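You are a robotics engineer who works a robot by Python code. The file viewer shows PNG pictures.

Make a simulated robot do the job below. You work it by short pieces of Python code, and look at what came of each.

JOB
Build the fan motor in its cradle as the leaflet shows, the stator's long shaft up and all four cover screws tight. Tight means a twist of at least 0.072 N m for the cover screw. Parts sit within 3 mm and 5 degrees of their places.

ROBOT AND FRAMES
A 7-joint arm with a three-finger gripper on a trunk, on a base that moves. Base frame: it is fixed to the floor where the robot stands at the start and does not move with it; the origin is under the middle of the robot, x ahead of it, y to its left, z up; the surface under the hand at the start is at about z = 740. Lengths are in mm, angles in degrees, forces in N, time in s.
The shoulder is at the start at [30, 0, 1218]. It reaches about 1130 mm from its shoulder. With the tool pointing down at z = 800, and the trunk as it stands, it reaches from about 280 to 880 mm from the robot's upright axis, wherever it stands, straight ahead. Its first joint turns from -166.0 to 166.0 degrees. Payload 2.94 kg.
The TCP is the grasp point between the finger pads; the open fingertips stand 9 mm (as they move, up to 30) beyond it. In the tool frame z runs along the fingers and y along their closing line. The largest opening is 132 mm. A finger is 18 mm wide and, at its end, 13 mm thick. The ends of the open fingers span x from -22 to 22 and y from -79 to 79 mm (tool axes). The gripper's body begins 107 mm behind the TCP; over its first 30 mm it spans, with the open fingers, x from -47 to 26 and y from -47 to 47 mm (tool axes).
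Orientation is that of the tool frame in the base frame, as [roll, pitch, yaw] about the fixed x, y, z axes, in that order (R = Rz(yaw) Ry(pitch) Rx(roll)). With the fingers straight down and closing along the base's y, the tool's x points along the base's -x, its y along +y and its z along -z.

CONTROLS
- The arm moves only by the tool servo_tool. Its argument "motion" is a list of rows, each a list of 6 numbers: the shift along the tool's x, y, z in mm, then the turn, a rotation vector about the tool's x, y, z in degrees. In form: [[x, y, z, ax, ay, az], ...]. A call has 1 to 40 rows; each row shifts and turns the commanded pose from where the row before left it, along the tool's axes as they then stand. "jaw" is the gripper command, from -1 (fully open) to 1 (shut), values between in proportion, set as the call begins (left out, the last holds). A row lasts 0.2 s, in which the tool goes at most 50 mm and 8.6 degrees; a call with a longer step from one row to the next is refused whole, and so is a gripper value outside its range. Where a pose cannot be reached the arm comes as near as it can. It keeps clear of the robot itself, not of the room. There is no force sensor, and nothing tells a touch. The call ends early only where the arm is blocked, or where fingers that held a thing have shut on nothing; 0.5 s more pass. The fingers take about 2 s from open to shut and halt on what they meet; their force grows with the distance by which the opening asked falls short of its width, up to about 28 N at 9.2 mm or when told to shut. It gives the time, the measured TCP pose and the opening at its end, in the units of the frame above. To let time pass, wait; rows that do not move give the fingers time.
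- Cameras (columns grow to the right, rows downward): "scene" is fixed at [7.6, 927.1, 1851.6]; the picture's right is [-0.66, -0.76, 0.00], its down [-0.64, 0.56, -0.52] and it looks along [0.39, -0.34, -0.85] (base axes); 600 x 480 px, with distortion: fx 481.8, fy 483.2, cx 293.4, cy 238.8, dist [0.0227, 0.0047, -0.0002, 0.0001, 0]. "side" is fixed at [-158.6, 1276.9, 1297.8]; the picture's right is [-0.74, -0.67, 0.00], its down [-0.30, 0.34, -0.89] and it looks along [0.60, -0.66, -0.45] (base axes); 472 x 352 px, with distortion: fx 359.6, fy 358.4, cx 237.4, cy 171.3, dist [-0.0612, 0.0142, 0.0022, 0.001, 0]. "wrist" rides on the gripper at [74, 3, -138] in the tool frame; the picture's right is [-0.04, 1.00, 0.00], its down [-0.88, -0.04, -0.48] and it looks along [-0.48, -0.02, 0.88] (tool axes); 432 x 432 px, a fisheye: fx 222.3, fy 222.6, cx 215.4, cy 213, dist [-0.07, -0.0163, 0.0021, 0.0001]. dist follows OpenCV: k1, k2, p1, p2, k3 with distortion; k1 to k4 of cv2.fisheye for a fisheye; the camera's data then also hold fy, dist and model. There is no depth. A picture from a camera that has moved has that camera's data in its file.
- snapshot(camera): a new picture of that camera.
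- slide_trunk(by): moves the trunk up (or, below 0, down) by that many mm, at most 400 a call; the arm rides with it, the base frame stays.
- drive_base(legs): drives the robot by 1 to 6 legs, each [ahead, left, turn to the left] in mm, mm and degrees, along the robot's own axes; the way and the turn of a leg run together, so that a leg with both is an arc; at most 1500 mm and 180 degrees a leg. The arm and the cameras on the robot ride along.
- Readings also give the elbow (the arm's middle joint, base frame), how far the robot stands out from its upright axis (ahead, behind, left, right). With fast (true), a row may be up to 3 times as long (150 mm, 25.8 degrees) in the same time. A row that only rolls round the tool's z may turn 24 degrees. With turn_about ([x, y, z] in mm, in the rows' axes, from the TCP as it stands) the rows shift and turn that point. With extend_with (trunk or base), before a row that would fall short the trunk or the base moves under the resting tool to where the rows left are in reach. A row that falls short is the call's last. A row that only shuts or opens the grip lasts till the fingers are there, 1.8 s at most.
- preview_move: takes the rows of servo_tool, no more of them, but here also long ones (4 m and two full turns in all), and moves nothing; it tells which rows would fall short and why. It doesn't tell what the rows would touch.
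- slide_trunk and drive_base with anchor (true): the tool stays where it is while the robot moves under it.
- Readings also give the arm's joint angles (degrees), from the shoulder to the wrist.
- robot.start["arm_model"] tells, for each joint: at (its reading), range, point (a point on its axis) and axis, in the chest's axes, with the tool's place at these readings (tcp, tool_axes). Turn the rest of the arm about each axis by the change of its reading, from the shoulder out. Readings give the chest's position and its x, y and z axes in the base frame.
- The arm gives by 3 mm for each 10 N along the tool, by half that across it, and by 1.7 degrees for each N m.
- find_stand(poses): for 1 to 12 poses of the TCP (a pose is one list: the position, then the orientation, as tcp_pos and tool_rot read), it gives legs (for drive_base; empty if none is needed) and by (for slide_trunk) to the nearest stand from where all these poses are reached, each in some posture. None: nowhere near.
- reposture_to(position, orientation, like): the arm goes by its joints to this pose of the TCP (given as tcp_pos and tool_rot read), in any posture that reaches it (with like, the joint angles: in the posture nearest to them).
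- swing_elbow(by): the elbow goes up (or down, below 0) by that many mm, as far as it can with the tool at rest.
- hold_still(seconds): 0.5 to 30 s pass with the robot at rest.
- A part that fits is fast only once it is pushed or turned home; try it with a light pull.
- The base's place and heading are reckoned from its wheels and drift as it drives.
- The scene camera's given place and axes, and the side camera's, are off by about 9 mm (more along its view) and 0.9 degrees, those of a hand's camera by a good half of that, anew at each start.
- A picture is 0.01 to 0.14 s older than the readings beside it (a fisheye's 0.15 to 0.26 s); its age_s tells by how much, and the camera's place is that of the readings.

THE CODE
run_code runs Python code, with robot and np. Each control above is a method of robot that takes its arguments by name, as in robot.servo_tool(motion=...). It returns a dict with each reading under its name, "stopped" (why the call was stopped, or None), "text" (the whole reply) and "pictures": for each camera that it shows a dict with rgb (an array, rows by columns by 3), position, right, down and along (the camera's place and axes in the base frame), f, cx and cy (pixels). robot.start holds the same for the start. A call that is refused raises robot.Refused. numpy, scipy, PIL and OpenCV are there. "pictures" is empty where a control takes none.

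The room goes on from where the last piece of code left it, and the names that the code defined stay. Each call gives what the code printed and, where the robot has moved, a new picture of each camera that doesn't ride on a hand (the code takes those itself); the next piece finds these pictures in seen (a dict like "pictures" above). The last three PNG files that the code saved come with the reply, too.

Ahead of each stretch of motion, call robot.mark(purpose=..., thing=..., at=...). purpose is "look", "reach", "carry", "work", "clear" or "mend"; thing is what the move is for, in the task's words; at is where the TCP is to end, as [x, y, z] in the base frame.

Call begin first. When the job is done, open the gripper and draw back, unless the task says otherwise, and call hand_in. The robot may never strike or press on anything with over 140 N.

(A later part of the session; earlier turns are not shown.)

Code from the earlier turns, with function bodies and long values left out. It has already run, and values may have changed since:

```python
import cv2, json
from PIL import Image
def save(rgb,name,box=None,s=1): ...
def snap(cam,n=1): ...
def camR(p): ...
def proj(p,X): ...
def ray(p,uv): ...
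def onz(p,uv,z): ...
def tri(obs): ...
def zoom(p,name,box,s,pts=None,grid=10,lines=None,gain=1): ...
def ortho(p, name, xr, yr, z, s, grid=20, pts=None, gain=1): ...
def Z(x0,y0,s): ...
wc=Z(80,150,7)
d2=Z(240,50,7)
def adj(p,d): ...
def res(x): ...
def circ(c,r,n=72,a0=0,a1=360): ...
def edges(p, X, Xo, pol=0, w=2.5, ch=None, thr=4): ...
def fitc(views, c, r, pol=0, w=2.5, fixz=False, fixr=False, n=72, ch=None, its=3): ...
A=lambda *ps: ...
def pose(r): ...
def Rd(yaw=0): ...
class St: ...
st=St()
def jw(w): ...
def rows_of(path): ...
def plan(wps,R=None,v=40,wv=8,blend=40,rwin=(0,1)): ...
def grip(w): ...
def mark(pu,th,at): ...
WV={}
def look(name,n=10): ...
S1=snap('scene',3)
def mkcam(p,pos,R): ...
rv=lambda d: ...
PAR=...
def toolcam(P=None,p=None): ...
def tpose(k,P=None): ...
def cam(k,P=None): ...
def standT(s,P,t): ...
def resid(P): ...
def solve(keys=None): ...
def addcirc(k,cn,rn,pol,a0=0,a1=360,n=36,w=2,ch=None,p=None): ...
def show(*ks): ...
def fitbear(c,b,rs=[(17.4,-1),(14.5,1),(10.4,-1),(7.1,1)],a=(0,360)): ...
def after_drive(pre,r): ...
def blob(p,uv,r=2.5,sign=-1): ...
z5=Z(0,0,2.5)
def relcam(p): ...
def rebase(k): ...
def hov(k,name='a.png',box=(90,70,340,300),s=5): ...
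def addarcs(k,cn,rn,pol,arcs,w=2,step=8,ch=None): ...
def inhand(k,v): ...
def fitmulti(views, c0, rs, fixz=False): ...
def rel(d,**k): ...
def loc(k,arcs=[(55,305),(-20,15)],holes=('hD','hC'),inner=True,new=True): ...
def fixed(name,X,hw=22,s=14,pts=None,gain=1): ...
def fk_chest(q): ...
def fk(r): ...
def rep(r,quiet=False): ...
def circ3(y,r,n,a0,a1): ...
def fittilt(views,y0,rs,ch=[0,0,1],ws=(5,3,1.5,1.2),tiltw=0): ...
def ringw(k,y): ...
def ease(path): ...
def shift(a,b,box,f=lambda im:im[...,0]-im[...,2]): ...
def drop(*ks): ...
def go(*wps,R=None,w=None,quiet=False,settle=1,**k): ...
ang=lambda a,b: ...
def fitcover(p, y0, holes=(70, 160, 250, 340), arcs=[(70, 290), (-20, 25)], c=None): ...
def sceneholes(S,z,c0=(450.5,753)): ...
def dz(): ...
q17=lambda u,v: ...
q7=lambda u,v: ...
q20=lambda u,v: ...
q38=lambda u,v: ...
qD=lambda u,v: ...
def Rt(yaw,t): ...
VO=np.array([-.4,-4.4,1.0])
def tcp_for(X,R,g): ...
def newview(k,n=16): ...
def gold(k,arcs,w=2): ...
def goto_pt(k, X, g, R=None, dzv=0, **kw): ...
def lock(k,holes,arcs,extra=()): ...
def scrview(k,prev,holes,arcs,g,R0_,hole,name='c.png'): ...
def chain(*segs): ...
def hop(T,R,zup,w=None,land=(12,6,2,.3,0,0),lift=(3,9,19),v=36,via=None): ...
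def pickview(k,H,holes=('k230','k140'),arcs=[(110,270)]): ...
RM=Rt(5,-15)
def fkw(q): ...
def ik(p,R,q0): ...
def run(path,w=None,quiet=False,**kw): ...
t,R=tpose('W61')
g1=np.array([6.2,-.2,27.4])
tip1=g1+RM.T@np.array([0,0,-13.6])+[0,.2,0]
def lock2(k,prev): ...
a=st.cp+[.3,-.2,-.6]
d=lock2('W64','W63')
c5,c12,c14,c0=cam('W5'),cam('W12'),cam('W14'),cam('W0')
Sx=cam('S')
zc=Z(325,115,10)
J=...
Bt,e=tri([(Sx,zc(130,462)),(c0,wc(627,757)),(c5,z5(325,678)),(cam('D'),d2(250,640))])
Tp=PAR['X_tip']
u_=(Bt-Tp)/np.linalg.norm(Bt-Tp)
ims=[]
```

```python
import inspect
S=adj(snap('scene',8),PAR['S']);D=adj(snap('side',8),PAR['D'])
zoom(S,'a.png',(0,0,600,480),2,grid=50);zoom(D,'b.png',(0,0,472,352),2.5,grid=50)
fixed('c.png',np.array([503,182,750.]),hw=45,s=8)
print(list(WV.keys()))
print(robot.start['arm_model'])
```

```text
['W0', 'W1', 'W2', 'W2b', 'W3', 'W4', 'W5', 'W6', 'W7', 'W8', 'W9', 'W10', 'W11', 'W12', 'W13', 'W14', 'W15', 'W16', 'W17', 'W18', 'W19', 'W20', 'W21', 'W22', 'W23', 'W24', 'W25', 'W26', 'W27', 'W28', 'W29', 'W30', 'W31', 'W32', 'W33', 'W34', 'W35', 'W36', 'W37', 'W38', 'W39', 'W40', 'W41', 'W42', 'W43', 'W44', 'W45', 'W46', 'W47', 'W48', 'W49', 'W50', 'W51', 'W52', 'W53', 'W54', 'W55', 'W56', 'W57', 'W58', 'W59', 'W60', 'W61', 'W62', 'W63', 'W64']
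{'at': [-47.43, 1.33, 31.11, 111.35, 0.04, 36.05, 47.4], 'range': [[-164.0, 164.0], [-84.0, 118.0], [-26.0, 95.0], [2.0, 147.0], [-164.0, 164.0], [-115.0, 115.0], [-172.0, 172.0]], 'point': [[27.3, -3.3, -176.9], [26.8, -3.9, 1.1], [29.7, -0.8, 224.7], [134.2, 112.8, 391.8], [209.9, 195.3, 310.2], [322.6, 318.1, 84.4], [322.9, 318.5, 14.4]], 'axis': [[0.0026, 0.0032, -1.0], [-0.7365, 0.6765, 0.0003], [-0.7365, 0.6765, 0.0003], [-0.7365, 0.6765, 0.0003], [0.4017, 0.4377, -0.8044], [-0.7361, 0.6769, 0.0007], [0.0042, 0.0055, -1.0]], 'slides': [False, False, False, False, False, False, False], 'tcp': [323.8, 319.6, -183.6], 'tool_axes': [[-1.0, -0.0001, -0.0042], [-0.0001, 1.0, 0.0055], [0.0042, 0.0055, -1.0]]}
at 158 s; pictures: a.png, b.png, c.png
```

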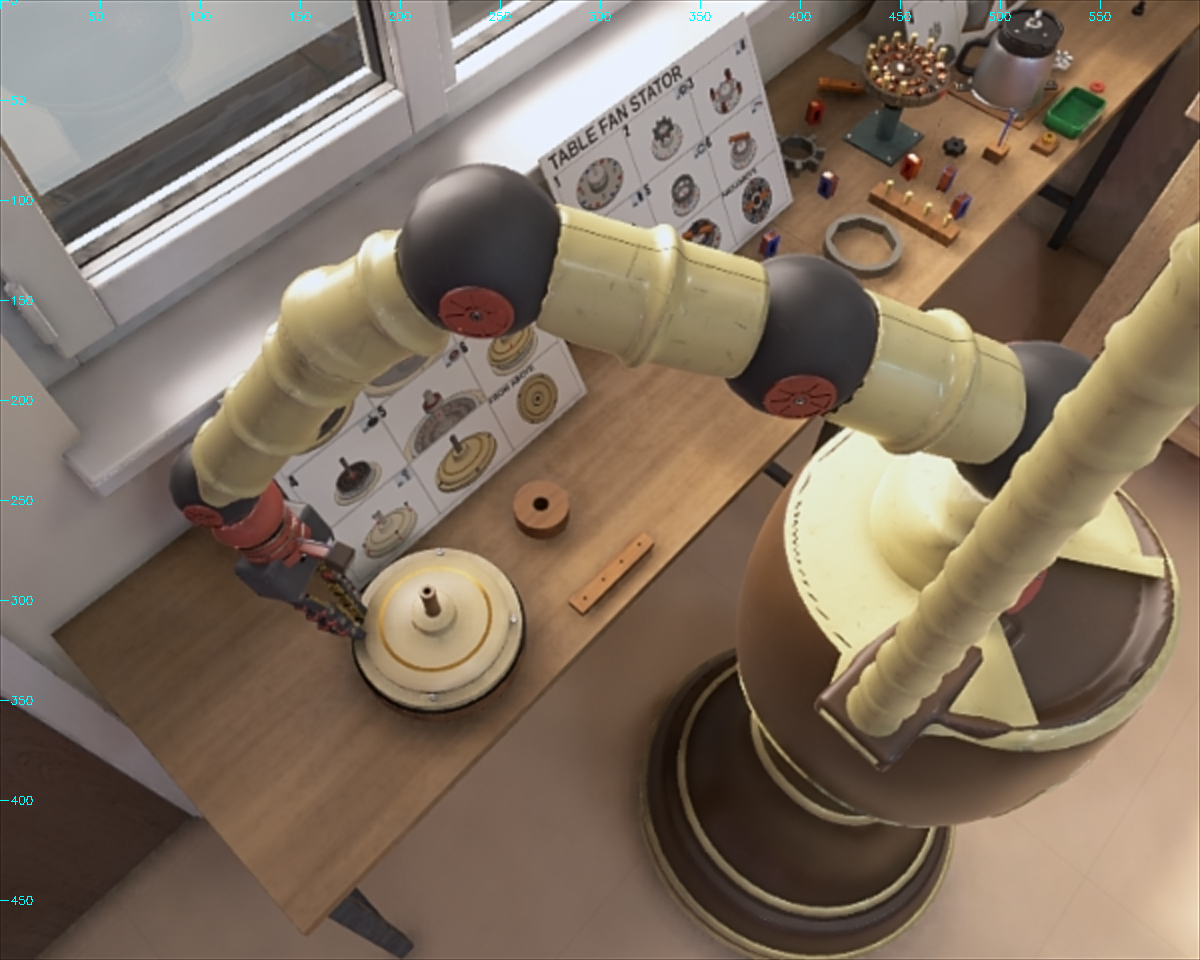

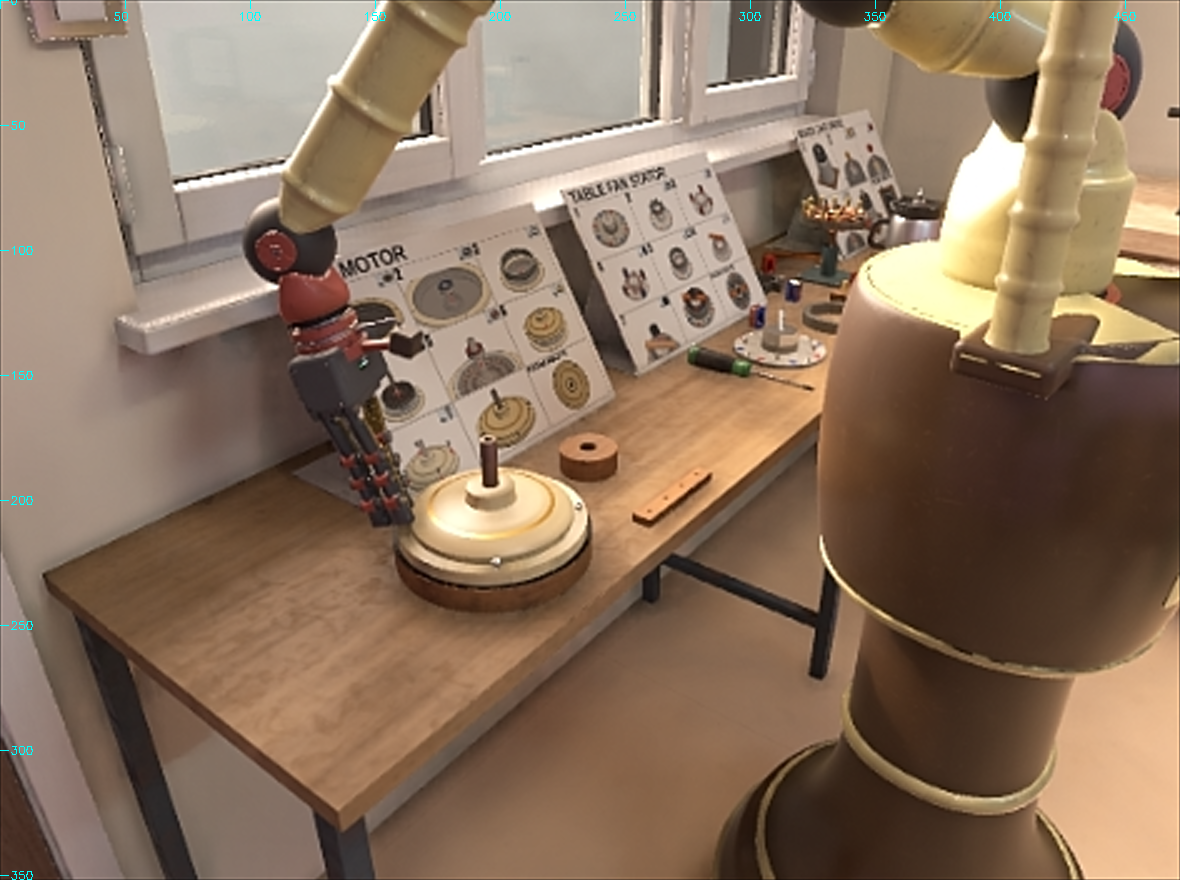

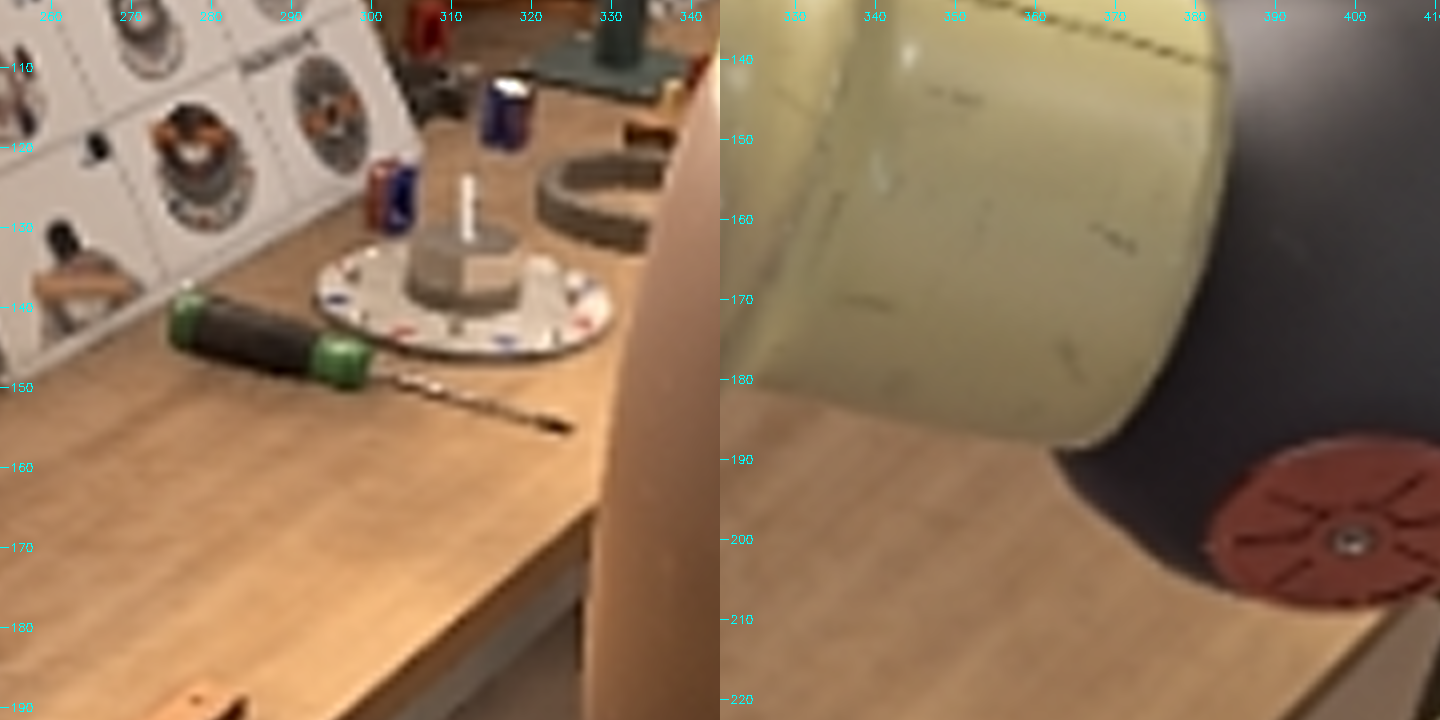

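```python
Tp=np.array([402.2,164.6,741]);Bt=np.array([604.1,201.0,755]);ud=(Bt-Tp)/np.linalg.norm(Bt-Tp)
Pn=Bt-27*ud;print(Pn)
Rg=Rd(10.2);T=np.r_[Pn[:2]-VO[:2],825.]
q=ik(T,Rg,[18,50,0,110,0,20,-28]);print(q);print(ik(T-[0,0,54],Rg,q))
mark('clear','cover screw',st.cp+[0,0,30])
a=st.cp.copy()
run([(a+[0,0,z],st.cR) for z in (2,7,16,30)])
mark('reach','screwdriver',T-[0,0,54])
go([522,825,935],[545,600,935],[T[0]-8,T[1]+20,900],T,R=Rg,w=62,v=45,settle=2)
c=newview('W65');zoom(c,'a.png',(0,0,432,432),2.5,pts=proj(c,[Tp,Bt,Pn]),grid=50)
fixed('b.png',np.array([450.7,753,790.]),hw=48,s=8)
```

```text
[577.59 196.22 753.16]
[ 19.59  48.6    1.74 114.04   0.56  15.54 -30.21]
[ 19.57  54.53   3.18 110.61   0.75  11.61 -30.38]
t 159.6 cmd [520.56 832.98 847.2 ] w 15.1 | tcp-cmd [-2.86  2.02  0.2 ] fk-cmd [-4.24 -0.45  5.15] rot-cmd [-0.25 -0.14  0.08] chest [63.1, 377.0, 1220.4] 
   q [-45.4, 61.5, -4.2, 84.9, 4.8, 52.1, 12.1]
t 165.1 cmd [577.99 200.62 825.  ] w 61.9 | tcp-cmd [-0.69  2.78  0.8 ] fk-cmd [-3.14  1.94  3.3 ] rot-cmd [-0.33  0.14  0.1 ] chest [64.6, 370.9, 1220.1] 
   q [18.9, 42.0, 12.6, 109.2, -0.9, 16.0, -28.3]
at 165 s; pictures: scene, side, a.png, b.png
```

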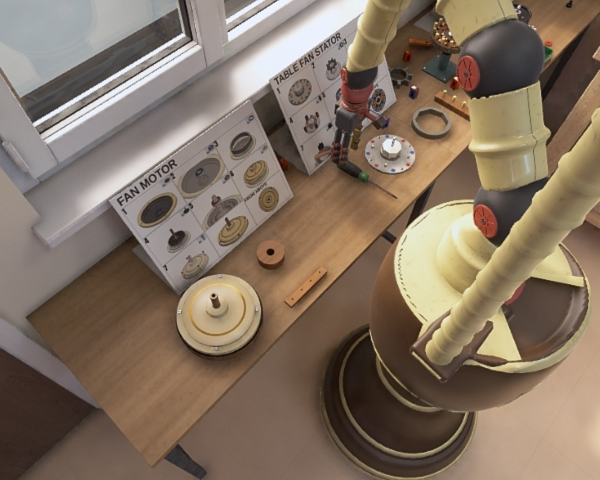

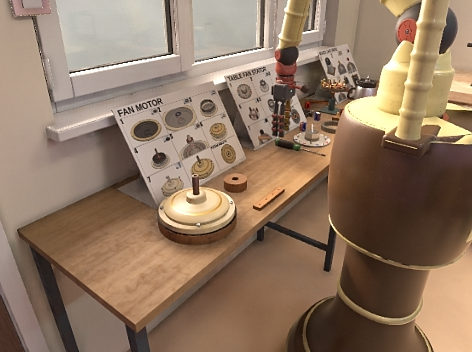

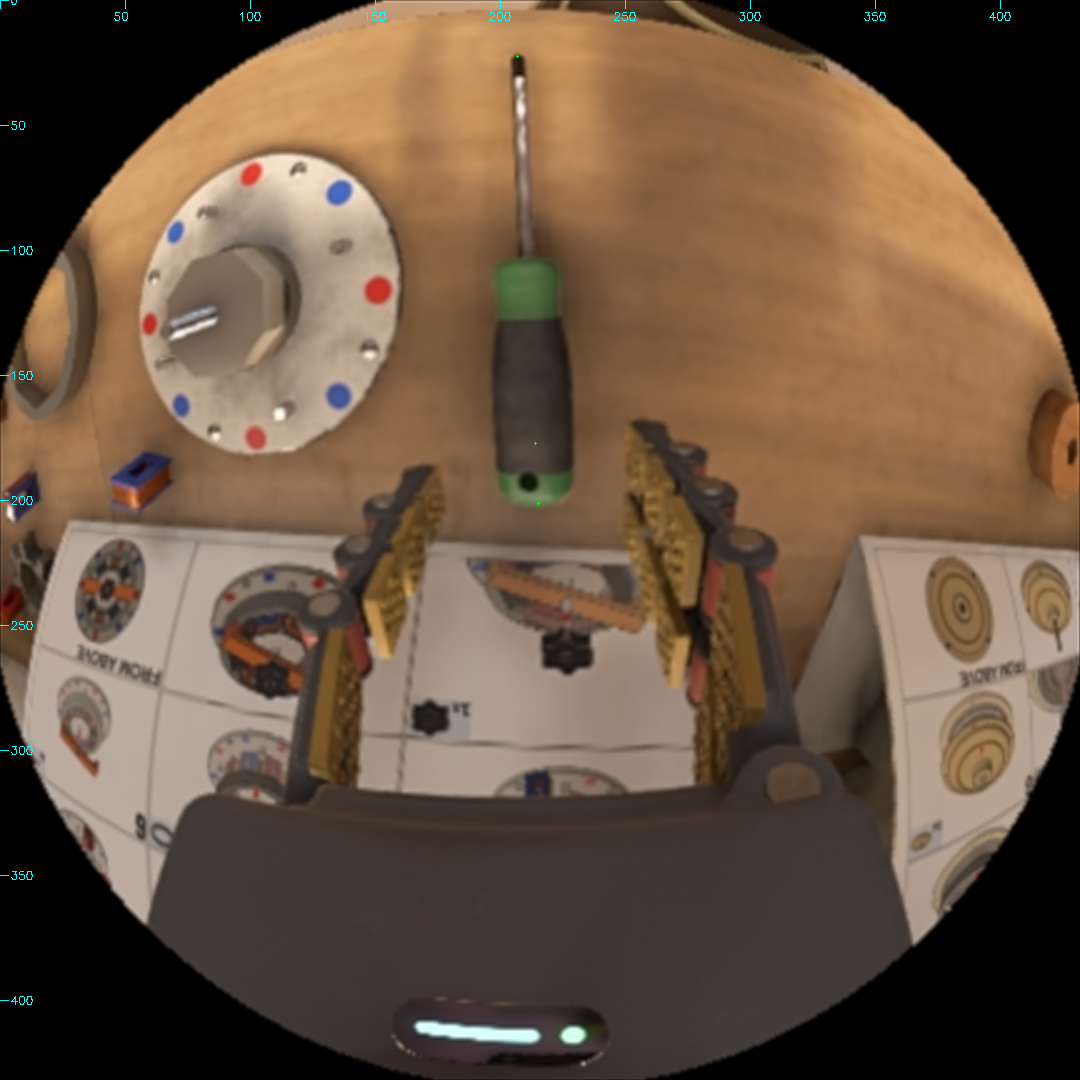

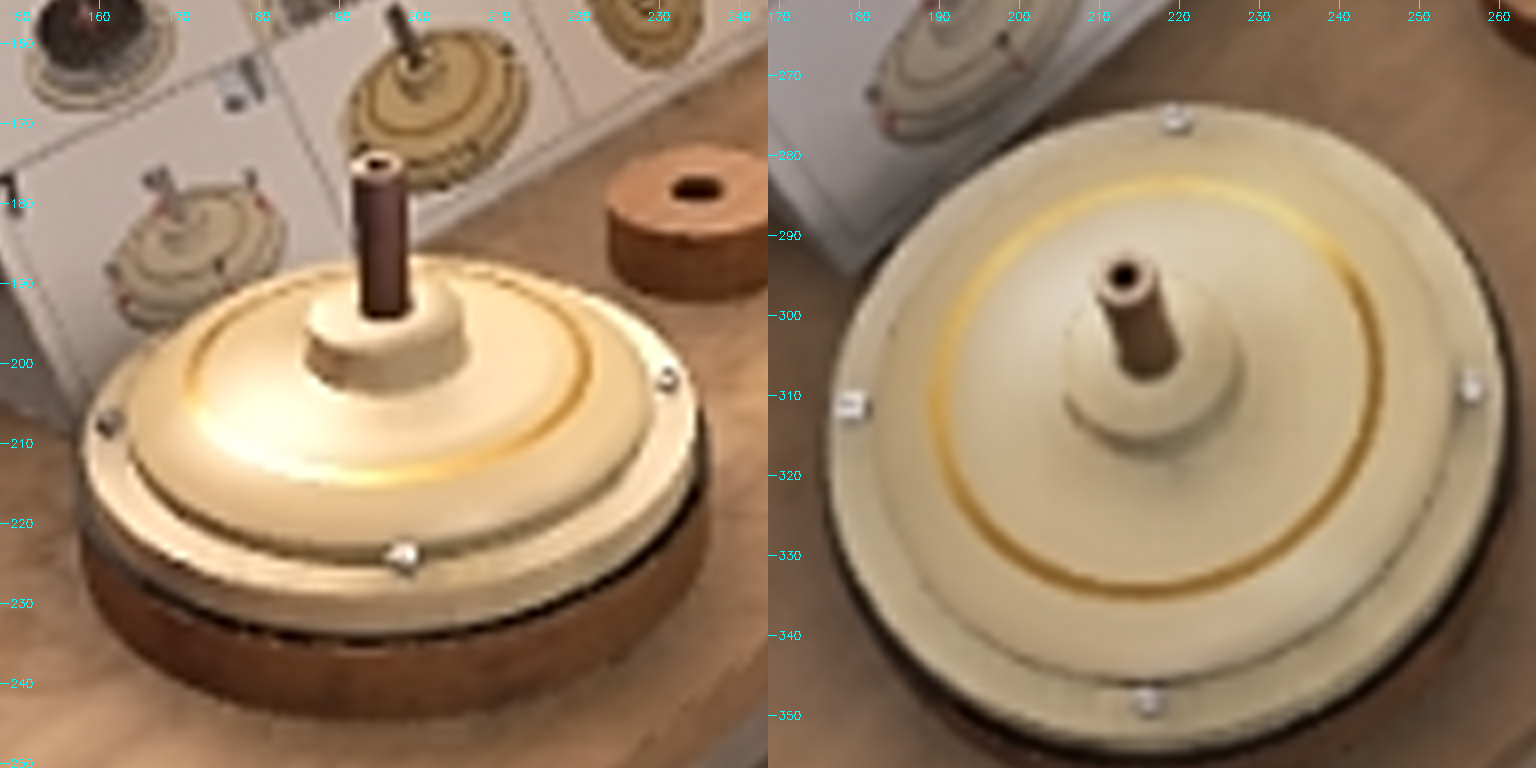

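```python
Sup=adj(snap('scene',24),PAR['S']);Dup=adj(snap('side',24),PAR['D'])
c=cam('W65')
a=zoom(c,None,(185,95,240,210),9,gain=1.5);b=zoom(c,None,(192,12,224,60),21.57,gain=1.5)
Image.fromarray(np.hstack([a,b[:a.shape[0]]])).save('a.png')
ortho(c,'b.png',(390,650),(140,240),752,4,gain=1.4)
ims=[]
for p in (Dup,Sup):
    u=proj(p,st.cp+[0,0,0]).astype(int);ims.append(zoom(p,None,(u[0]-30,u[1]-36,u[0]+30,u[1]+30),12,gain=1.3))
Image.fromarray(np.hstack(ims)).save('c.png')
```

```text
at 165 s; pictures: a.png, b.png, c.png
```

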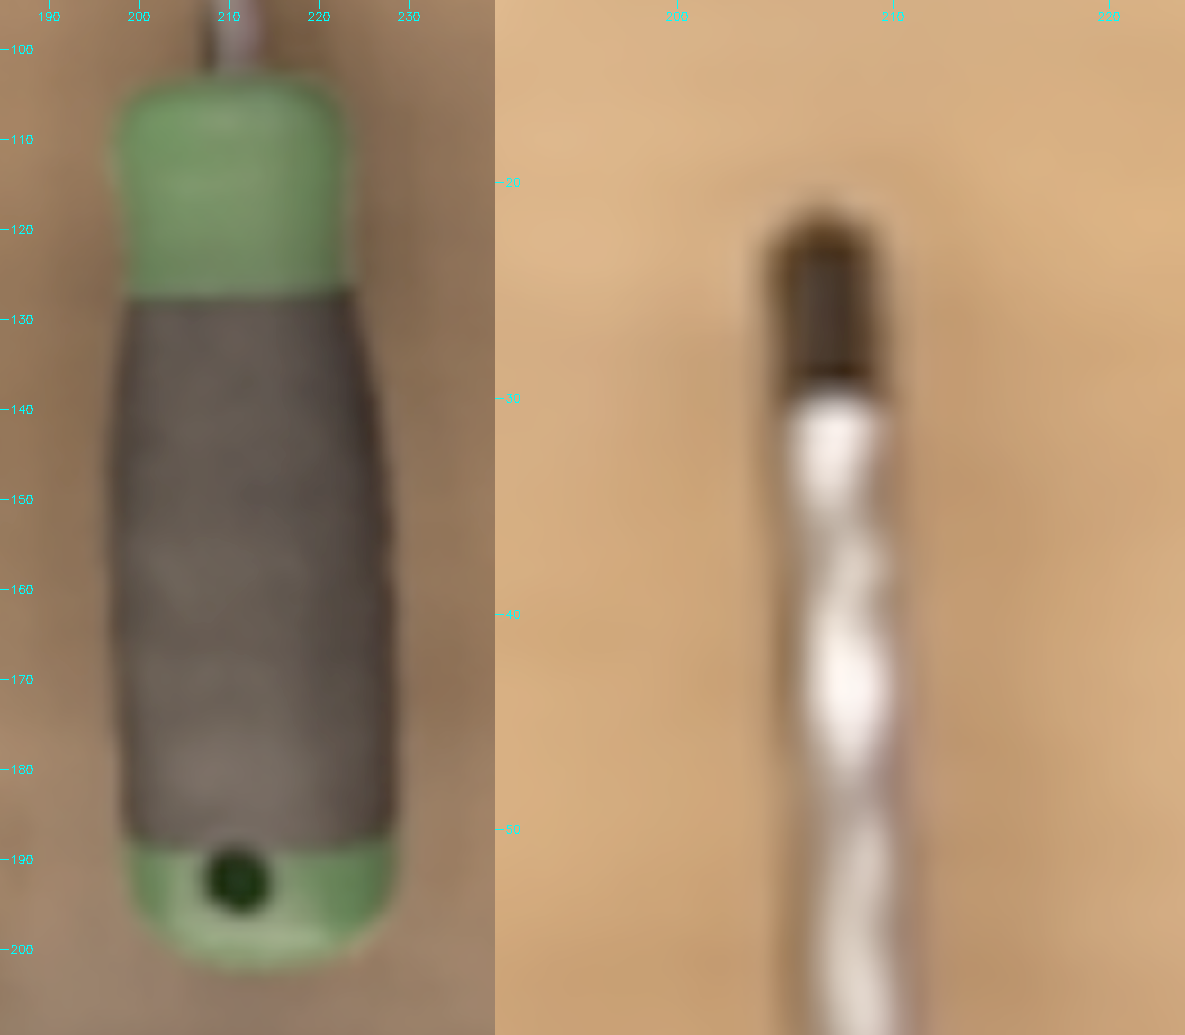

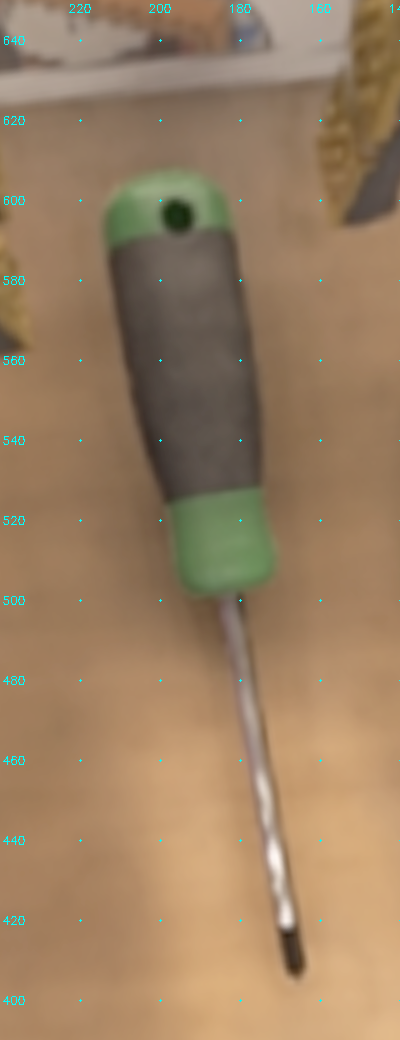

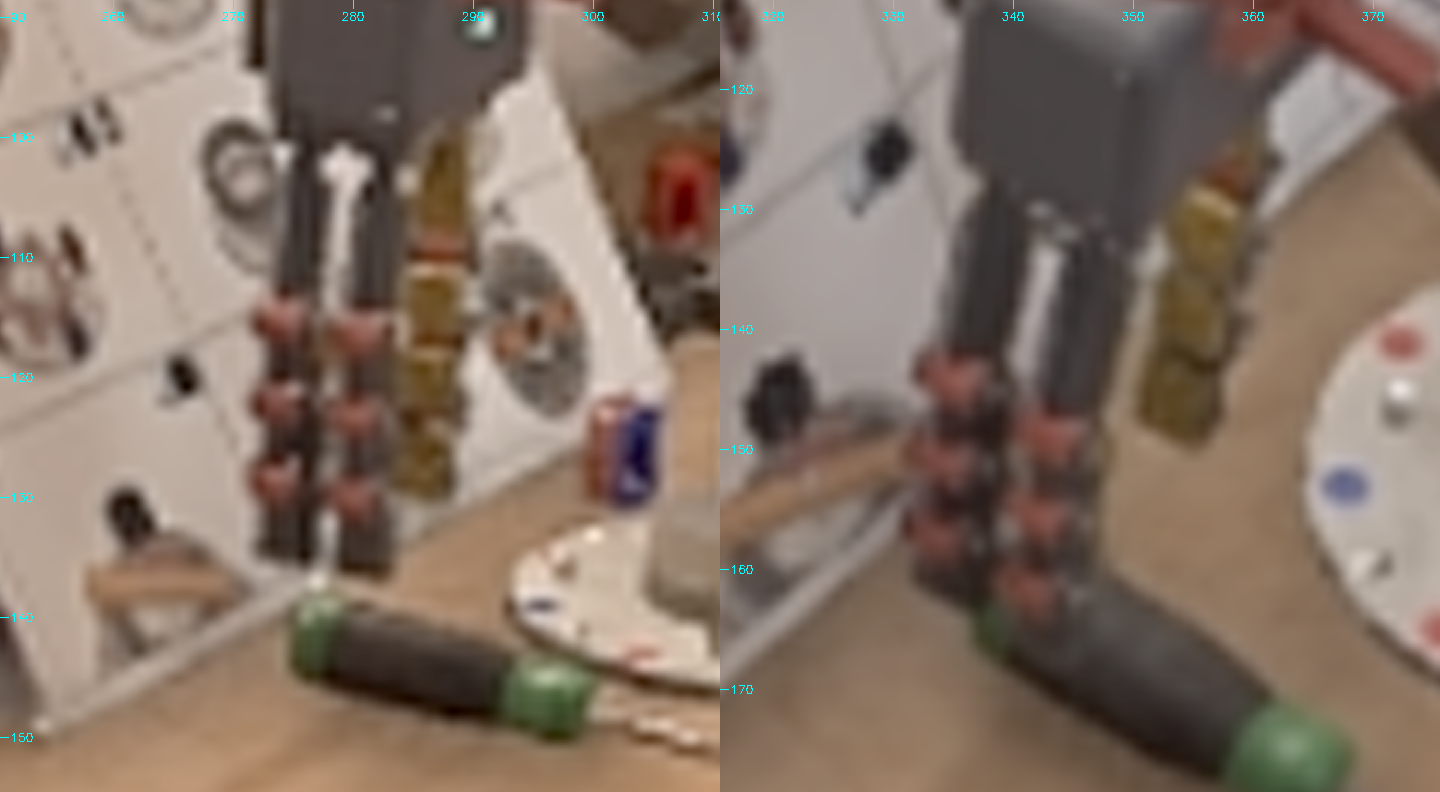

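```python
Rg=Rd(9.6);TG=np.array([574-VO[0],194.3-VO[1],771.])
mark('reach','screwdriver',TG)
go(np.r_[TG[:2],800],TG,R=Rg,w=48,v=25,settle=2)
c=newview('W66')
grip(27);run([(st.cp,st.cR)]*2)
c2=newview('W67')
Image.fromarray(np.hstack([zoom(c,None,(140,0,300,280),4,grid=20,gain=1.3),zoom(c2,None,(140,0,300,280),4,grid=20,gain=1.3)])).save('a.png')
fixed('b.png',TG-[15,0,0],hw=32,s=11,gain=1.3)
```

```text
t 166.8 cmd [574.4 198.7 771. ] w 48.1 | tcp-cmd [-0.4  2.5  0.4] fk-cmd [-1.69  1.46  4.09] rot-cmd [ 0.12 -0.08  0.2 ] chest [64.7, 370.7, 1220.1] 
   q [19.5, 47.5, 14.7, 105.6, 1.2, 12.0, -30.4]
t 168.0 cmd [574.4 198.7 771. ] w 33.1 | tcp-cmd [0.1 3.1 1.3] fk-cmd [-1.77  1.5   3.42] rot-cmd [0.2  0.03 0.2 ] chest [64.7, 370.7, 1220.1] 
   q [19.5, 47.6, 14.7, 105.5, 1.2, 12.1, -30.4]
t 168.5 cmd [574.4 198.7 771. ] w 33.1 | tcp-cmd [0.1 3.1 1.3] fk-cmd [-1.77  1.5   3.42] rot-cmd [0.2  0.03 0.2 ] chest [64.7, 370.7, 1220.1] 
   q [19.5, 47.6, 14.7, 105.5, 1.2, 12.1, -30.4]
at 169 s; pictures: scene, side, a.png, b.png
```

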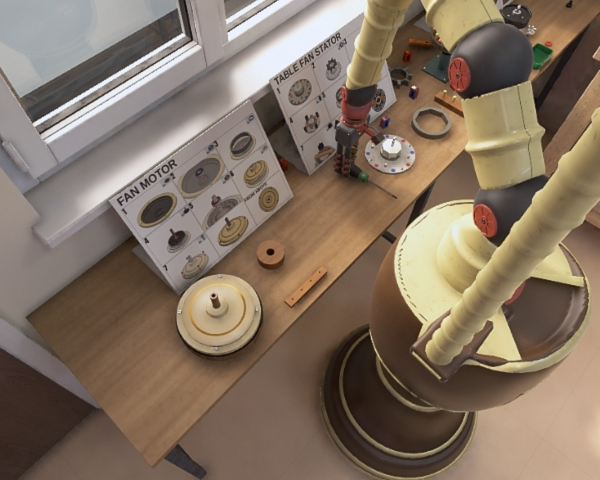

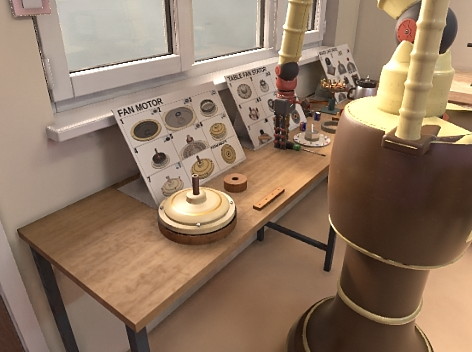

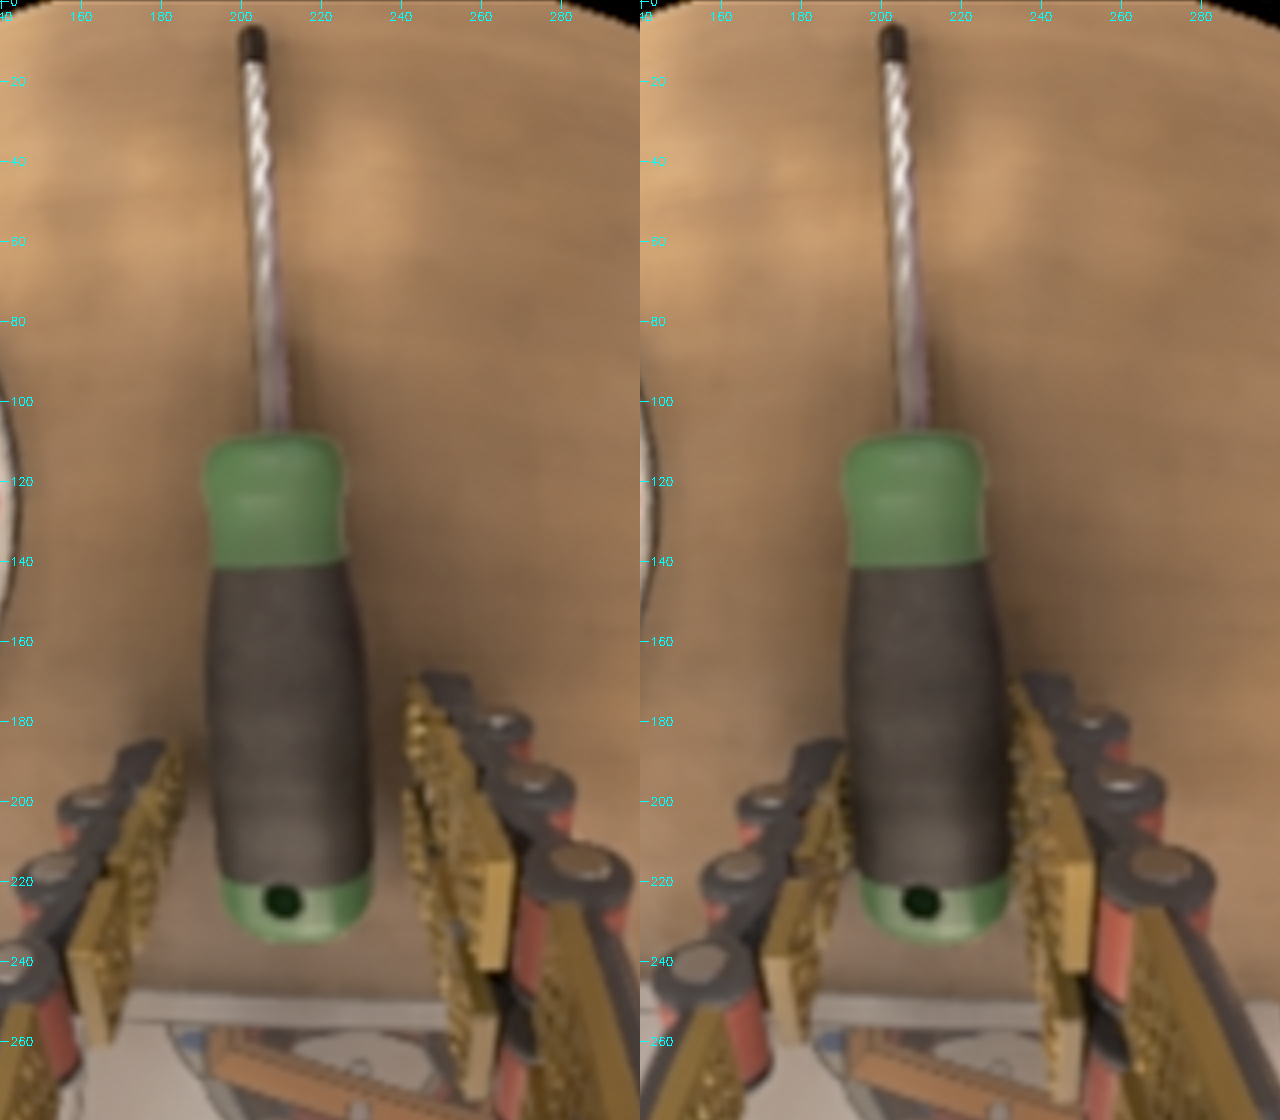

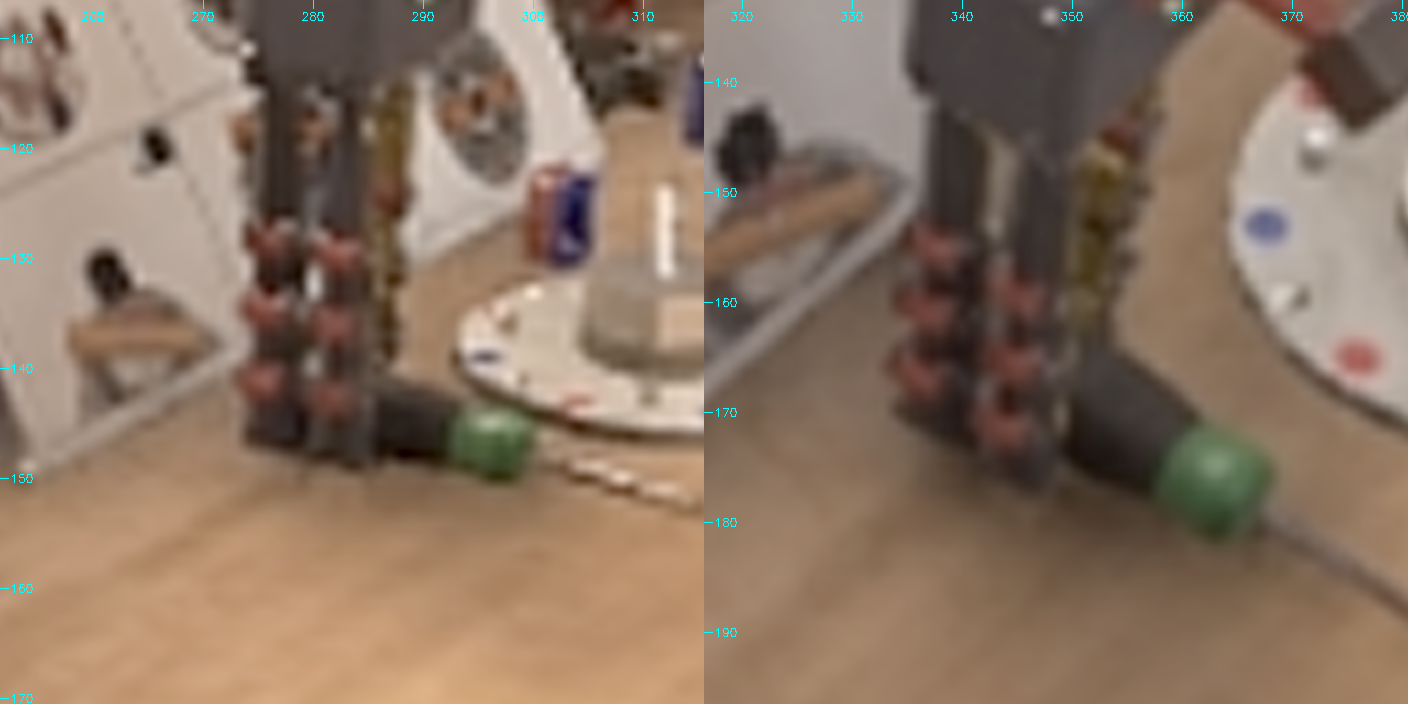

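```python
c5,c6,c7=cam('W65'),cam('W66'),cam('W67')
ims=[zoom(c7,None,(190,0,220,30),20,gain=1.5)]
for p in (Dup,Sup):
    u=proj(p,Tp).astype(int);ims.append(zoom(p,None,(u[0]-15,u[1]-15,u[0]+15,u[1]+15),20,pts=proj(p,[Tp]),gain=1.2))
Image.fromarray(np.hstack(ims)).save('a.png')
h5=blob(c5,np.array([211.2,192.3]),6);h6=blob(c6,np.array([210.3,225.]),7);h7=blob(c7,np.array([209.8,225.]),7)
print(h5,h6,h7,tri([(c5,h5),(c6,h6)]))
print('black edge',tri([(c5,np.array([207.1,30.])),(c6,np.array([202.8,15.2]))]))
print('tip',tri([(c5,np.array([206.7,21.3])),(c6,np.array([202.3,5.8]))]))
for z in (740,745,750): print(z,onz(c5,[206.7,21.3],z),onz(c6,[202.3,5.8],z))
print([k for k in PAR if k.startswith('X_')])
```

```text
[210.94 191.79] [210.19 224.25] [209.87 224.31] (array([587.97, 194.6 , 768.76]), [array([-0.46, -0.03]), array([0.58, 0.03])])
black edge (array([418.43, 167.7 , 752.52]), [array([-0.43,  0.06]), array([ 0.55, -0.08])])
tip (array([403.7 , 164.92, 747.48]), [array([-0.43,  0.05]), array([ 0.55, -0.07])])
740 [400.32 164.56 740.  ] [399.69 163.46 740.  ]
745 [402.5  165.09 745.  ] [402.45 164.15 745.  ]
750 [404.68 165.61 750.  ] [405.21 164.84 750.  ]
['X_hA', 'X_hB', 'X_hC', 'X_hD', 'X_cov', 'X_c1', 'X_c2', 'X_c3', 'X_s1', 'X_s2', 'X_s3', 'X_s4', 'X_blue', 'X_tip', 'X_L1', 'X_L2', 'X_Lc', 'X_shaft', 'X_red', 'X_dotb', 'X_dotr', 'X_dotr2', 'X_Lt1', 'X_Lt2', 'X_tc', 'X_dotb2', 'X_dotr3', 'X_dotb3', 'X_ring', 'X_blue2', 'X_fl', 'X_seat', 'X_ledge', 'X_dotb4', 'X_bs', 'X_c4', 'X_cf', 'X_k50', 'X_k140', 'X_k230', 'X_k320', 'X_g1', 'X_g2', 'X_sc1', 'X_e4', 'X_e3', 'X_ce']
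at 169 s; pictures: a.png
```

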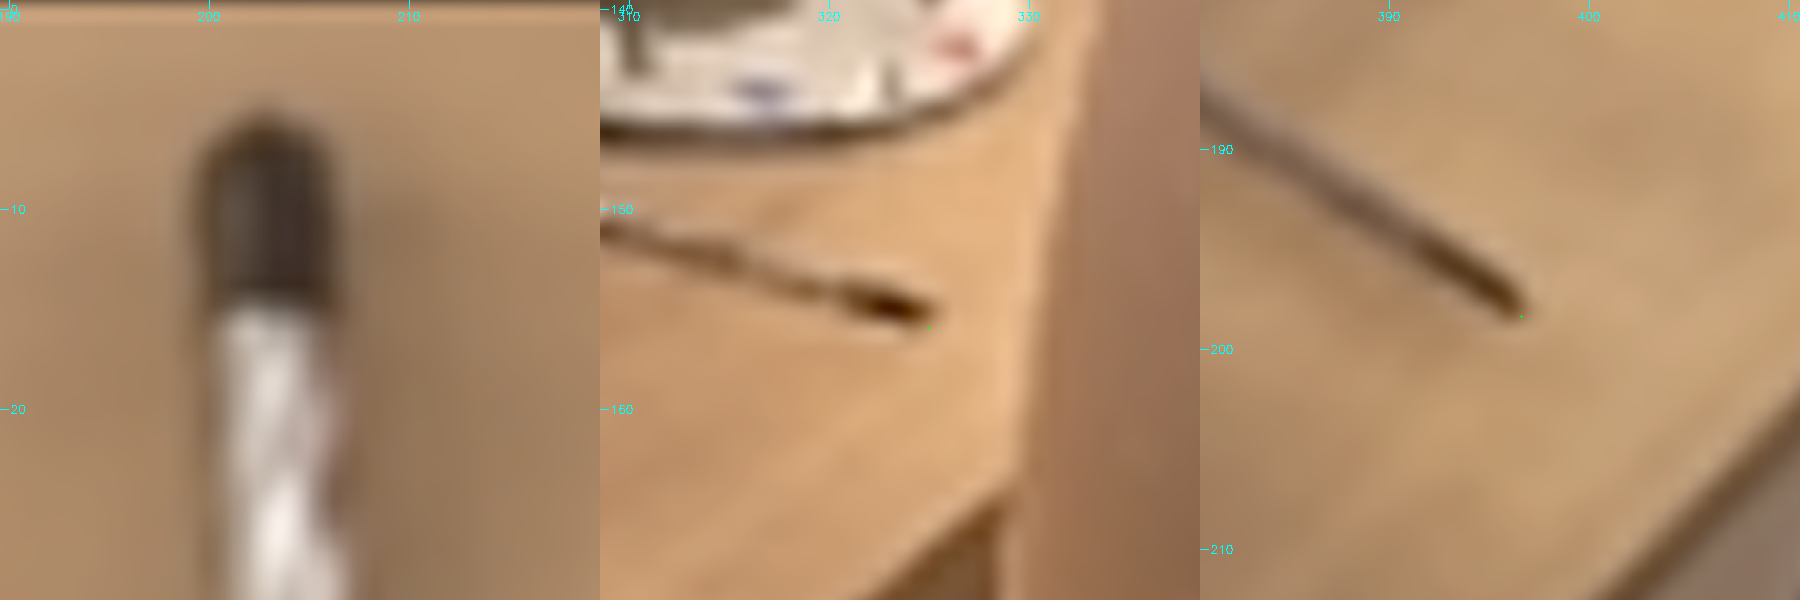

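```python
X,res=tri([(c5,np.array([206.7,21.3])),(c7,np.array([202.7,5.2])),(Dup,np.array([325.6,155.3])),(Sup,np.array([396.8,198.3]))]);print(X,res)
Tp0=X.copy();t,R=tpose('W67');gtip=R.T@(X-t);print('tip in tool',gtip)
gpin=R.T@(np.array([574,194.3,753.5])-t);print('pinch',gpin,np.linalg.norm(gtip-gpin))
al0=np.degrees(np.arctan2(*(gtip-gpin)[[0,2]]));print(al0)
HO=np.array([498.6,551.8,764.])
for p in (Sup,Dup): print(proj(p,HO),blob(p,proj(p,HO),4))
print(tri([(p,blob(p,proj(p,HO),4)) for p in (Sup,Dup)]))
def trace(path,step=3):
    q=np.array(st.r['joint angles'],float)
    for i,(p,R) in enumerate(path):
        q=ik(p,R,q)
        if i%step==0 or i==len(path)-1: print(i,np.round(p),np.round(q))
for psi in (110,-70):
    R1=Rt(psi,45);T1=tcp_for(HO+[0,0,25],R1,gtip);T2=tcp_for(HO-[0,0,12],Rd(psi),[0,0,190])
    print(psi);trace(chain(([st.cp+[0,0,60],[540,330,900],T1],R1,dict(v=40)),([T2],Rd(psi),dict(v=20))))
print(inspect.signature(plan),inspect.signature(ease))
```

```text
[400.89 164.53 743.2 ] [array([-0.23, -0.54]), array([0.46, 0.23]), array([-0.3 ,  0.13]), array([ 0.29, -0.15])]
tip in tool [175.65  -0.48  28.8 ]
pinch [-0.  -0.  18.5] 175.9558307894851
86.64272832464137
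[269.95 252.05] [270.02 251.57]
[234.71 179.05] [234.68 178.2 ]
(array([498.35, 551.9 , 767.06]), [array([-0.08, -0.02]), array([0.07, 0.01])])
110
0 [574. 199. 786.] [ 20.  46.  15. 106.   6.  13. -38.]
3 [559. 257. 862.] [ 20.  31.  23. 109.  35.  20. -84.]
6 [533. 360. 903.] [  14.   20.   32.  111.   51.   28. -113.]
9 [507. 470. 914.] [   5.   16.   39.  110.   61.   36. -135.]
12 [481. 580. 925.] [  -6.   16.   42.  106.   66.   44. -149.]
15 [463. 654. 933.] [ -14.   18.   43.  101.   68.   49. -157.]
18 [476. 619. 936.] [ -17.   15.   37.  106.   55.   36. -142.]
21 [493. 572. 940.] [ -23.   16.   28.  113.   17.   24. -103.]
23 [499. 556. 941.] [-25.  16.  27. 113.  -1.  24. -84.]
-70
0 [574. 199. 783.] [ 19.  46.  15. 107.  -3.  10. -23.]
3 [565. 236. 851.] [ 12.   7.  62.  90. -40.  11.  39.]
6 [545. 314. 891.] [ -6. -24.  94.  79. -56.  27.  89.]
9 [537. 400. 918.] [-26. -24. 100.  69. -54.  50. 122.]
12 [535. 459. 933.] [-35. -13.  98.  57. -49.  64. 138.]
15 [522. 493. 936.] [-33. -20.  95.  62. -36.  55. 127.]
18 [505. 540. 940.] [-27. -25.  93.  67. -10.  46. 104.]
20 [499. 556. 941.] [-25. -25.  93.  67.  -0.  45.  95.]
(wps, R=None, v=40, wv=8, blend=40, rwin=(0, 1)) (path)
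at 169 s; pictures: none, as the robot has not moved
```

```python
gtip=np.array([175,-.5,27.5]);gpin=np.array([0,0,18.5]);HO=np.array([498.5,551.8,765.])
PSI=95;R1=Rt(PSI,47);d1=R1@(gtip-gpin);d1/=np.linalg.norm(d1);print(d1)
T1=tcp_for(HO-d1*16,R1,gtip)
a=st.cp.copy()
path=chain([(a+[0,0,z],st.cR) for z in (3,10,22)],([a+[0,5,70],[540,330,915],T1+[0,-20,30],T1],R1,dict(v=36)))
path=path[:3]+path[3:-1]+[((path[-2][0]+3*T1)/4,R1)]+[path[-1]]*3
for p,R in path[::2]: print(np.round(p),np.round(p+VO+R@gtip))
mark('carry','screwdriver',T1)
run(path)
c=newview('W68');t,R=tpose('W68')
zoom(c,'a.png',(120,0,300,280),4,grid=20,gain=1.3,pts=proj(c,[HO,t+R@gtip]))
fixed('b.png',HO+[0,0,10],hw=22,s=16,pts=[HO,t+R@gtip])
```

```text
[ 0.06 -0.64 -0.77]
[574. 199. 774.] [402. 165. 748.]
[574. 199. 793.] [402. 165. 766.]
[573. 208. 835.] [406. 157. 799.]
[558. 263. 876.] [405. 187. 823.]
[542. 325. 909.] [409. 228. 838.]
[530. 394. 923.] [421. 283. 833.]
[518. 465. 931.] [437. 345. 825.]
[507. 535. 940.] [455. 414. 817.]
[495. 605. 948.] [474. 490. 813.]
[489. 659. 933.] [493. 553. 789.]
[489. 665. 923.] [498. 562. 777.]
[489. 665. 923.] [498. 562. 777.]
t 173.8 cmd [488.81 665.27 922.99] w 33.1 | tcp-cmd [-2.01  1.23  1.31] fk-cmd [-4.43 -1.46  4.7 ] rot-cmd [0.19 0.09 0.17] chest [63.7, 372.0, 1219.7] 
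   q [-13.5, 14.3, 49.8, 100.7, 84.4, 46.7, -159.5]
at 174 s; pictures: scene, side, a.png, b.png
```

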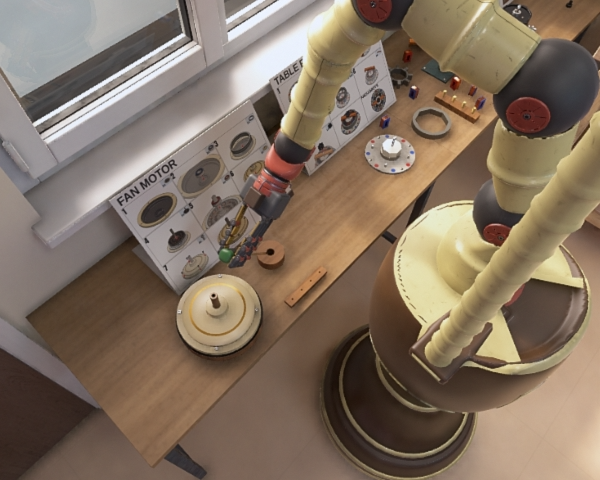

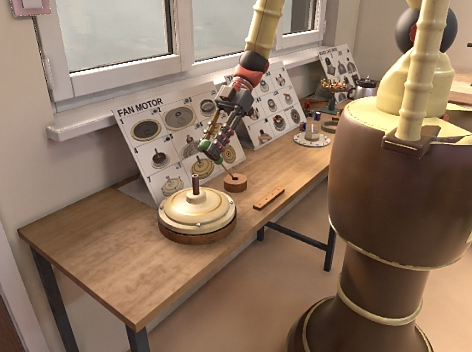

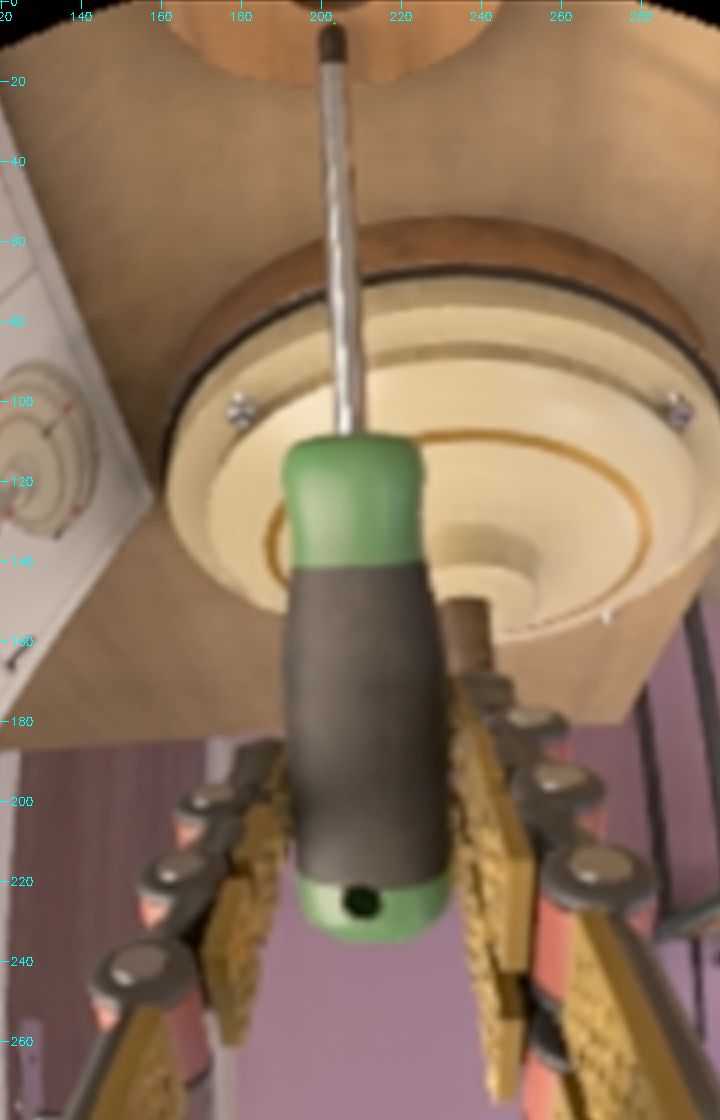

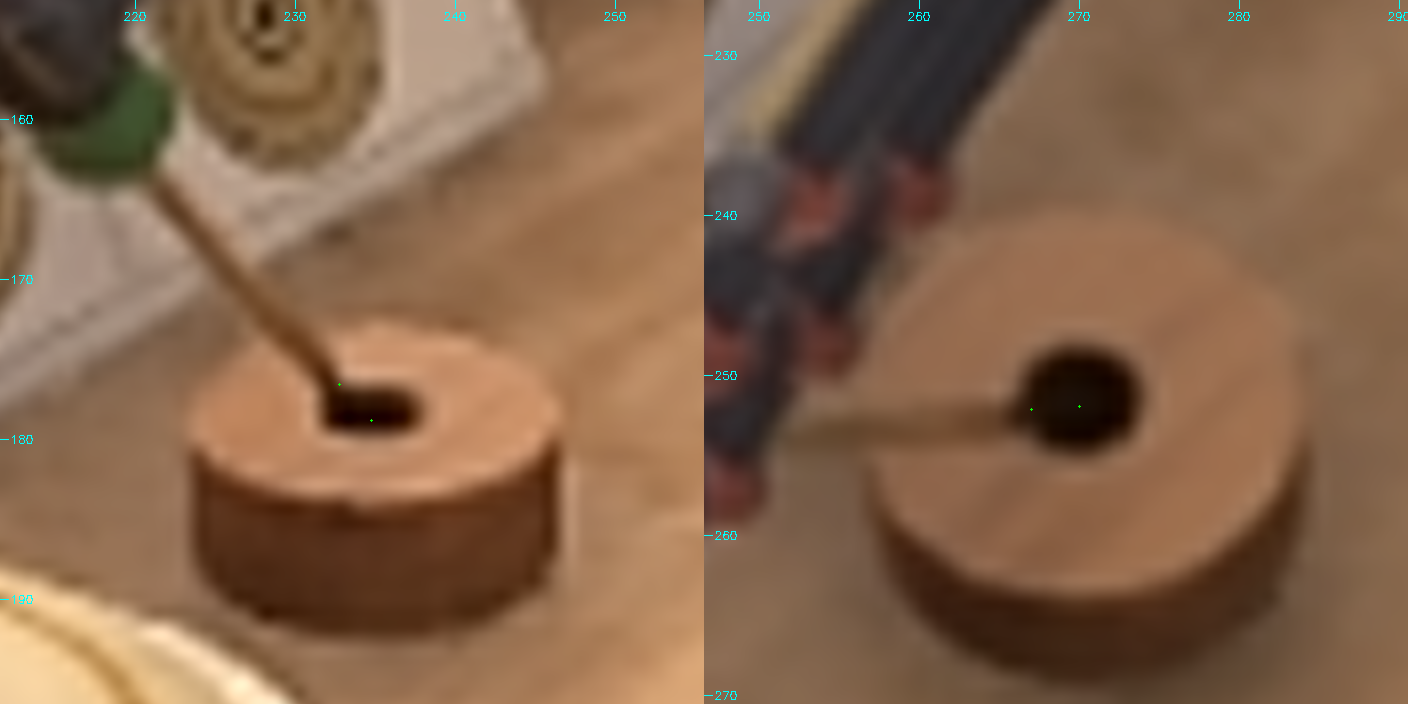

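```python
U=-np.array([np.cos(np.radians(PSI)),np.sin(np.radians(PSI)),0]);ZZ=np.array([0,0,1.]);HO[2]=767
LL=np.linalg.norm(gtip-gpin)
def piv(s,L=None,gp=None,dep=None):
    L=L or LL;gp=gpin if gp is None else gp
    e=np.radians(50+40*s);R=Rt(PSI,47*(1-s));tip=HO+U*6-ZZ*((8.5+4*s) if dep is None else dep)
    return tcp_for(tip-L*(U*np.cos(e)-ZZ*np.sin(e)),R,gp),R
mark('work','screwdriver',piv(1)[0])
p0=piv(0)[0];a=st.cp.copy()
run([(a+(p0-a)*f,R1) for f in (.15,.45,.75,.93,1)]+[piv(s) for s in (.015,.04,.07,.08,.08)],w=30.2)
c=newview('W69');t,R=tpose('W69')
zoom(c,'a.png',(120,0,300,280),4,grid=20,gain=1.3,pts=proj(c,[HO,t+R@gtip]))
fixed('b.png',HO+[0,0,10],hw=22,s=16,pts=[HO,t+R@gtip])
```

```text
t 176.0 cmd [491.38 642.17 910.97] w 33.1 | tcp-cmd [-0.88  2.83  1.73] fk-cmd [-3.87 -1.61  4.69] rot-cmd [0.06 0.01 0.1 ] chest [63.8, 371.8, 1219.7] 
   q [-12.0, 14.4, 49.5, 101.0, 81.2, 43.6, -158.2]
at 176 s; pictures: scene, side, a.png, b.png
```

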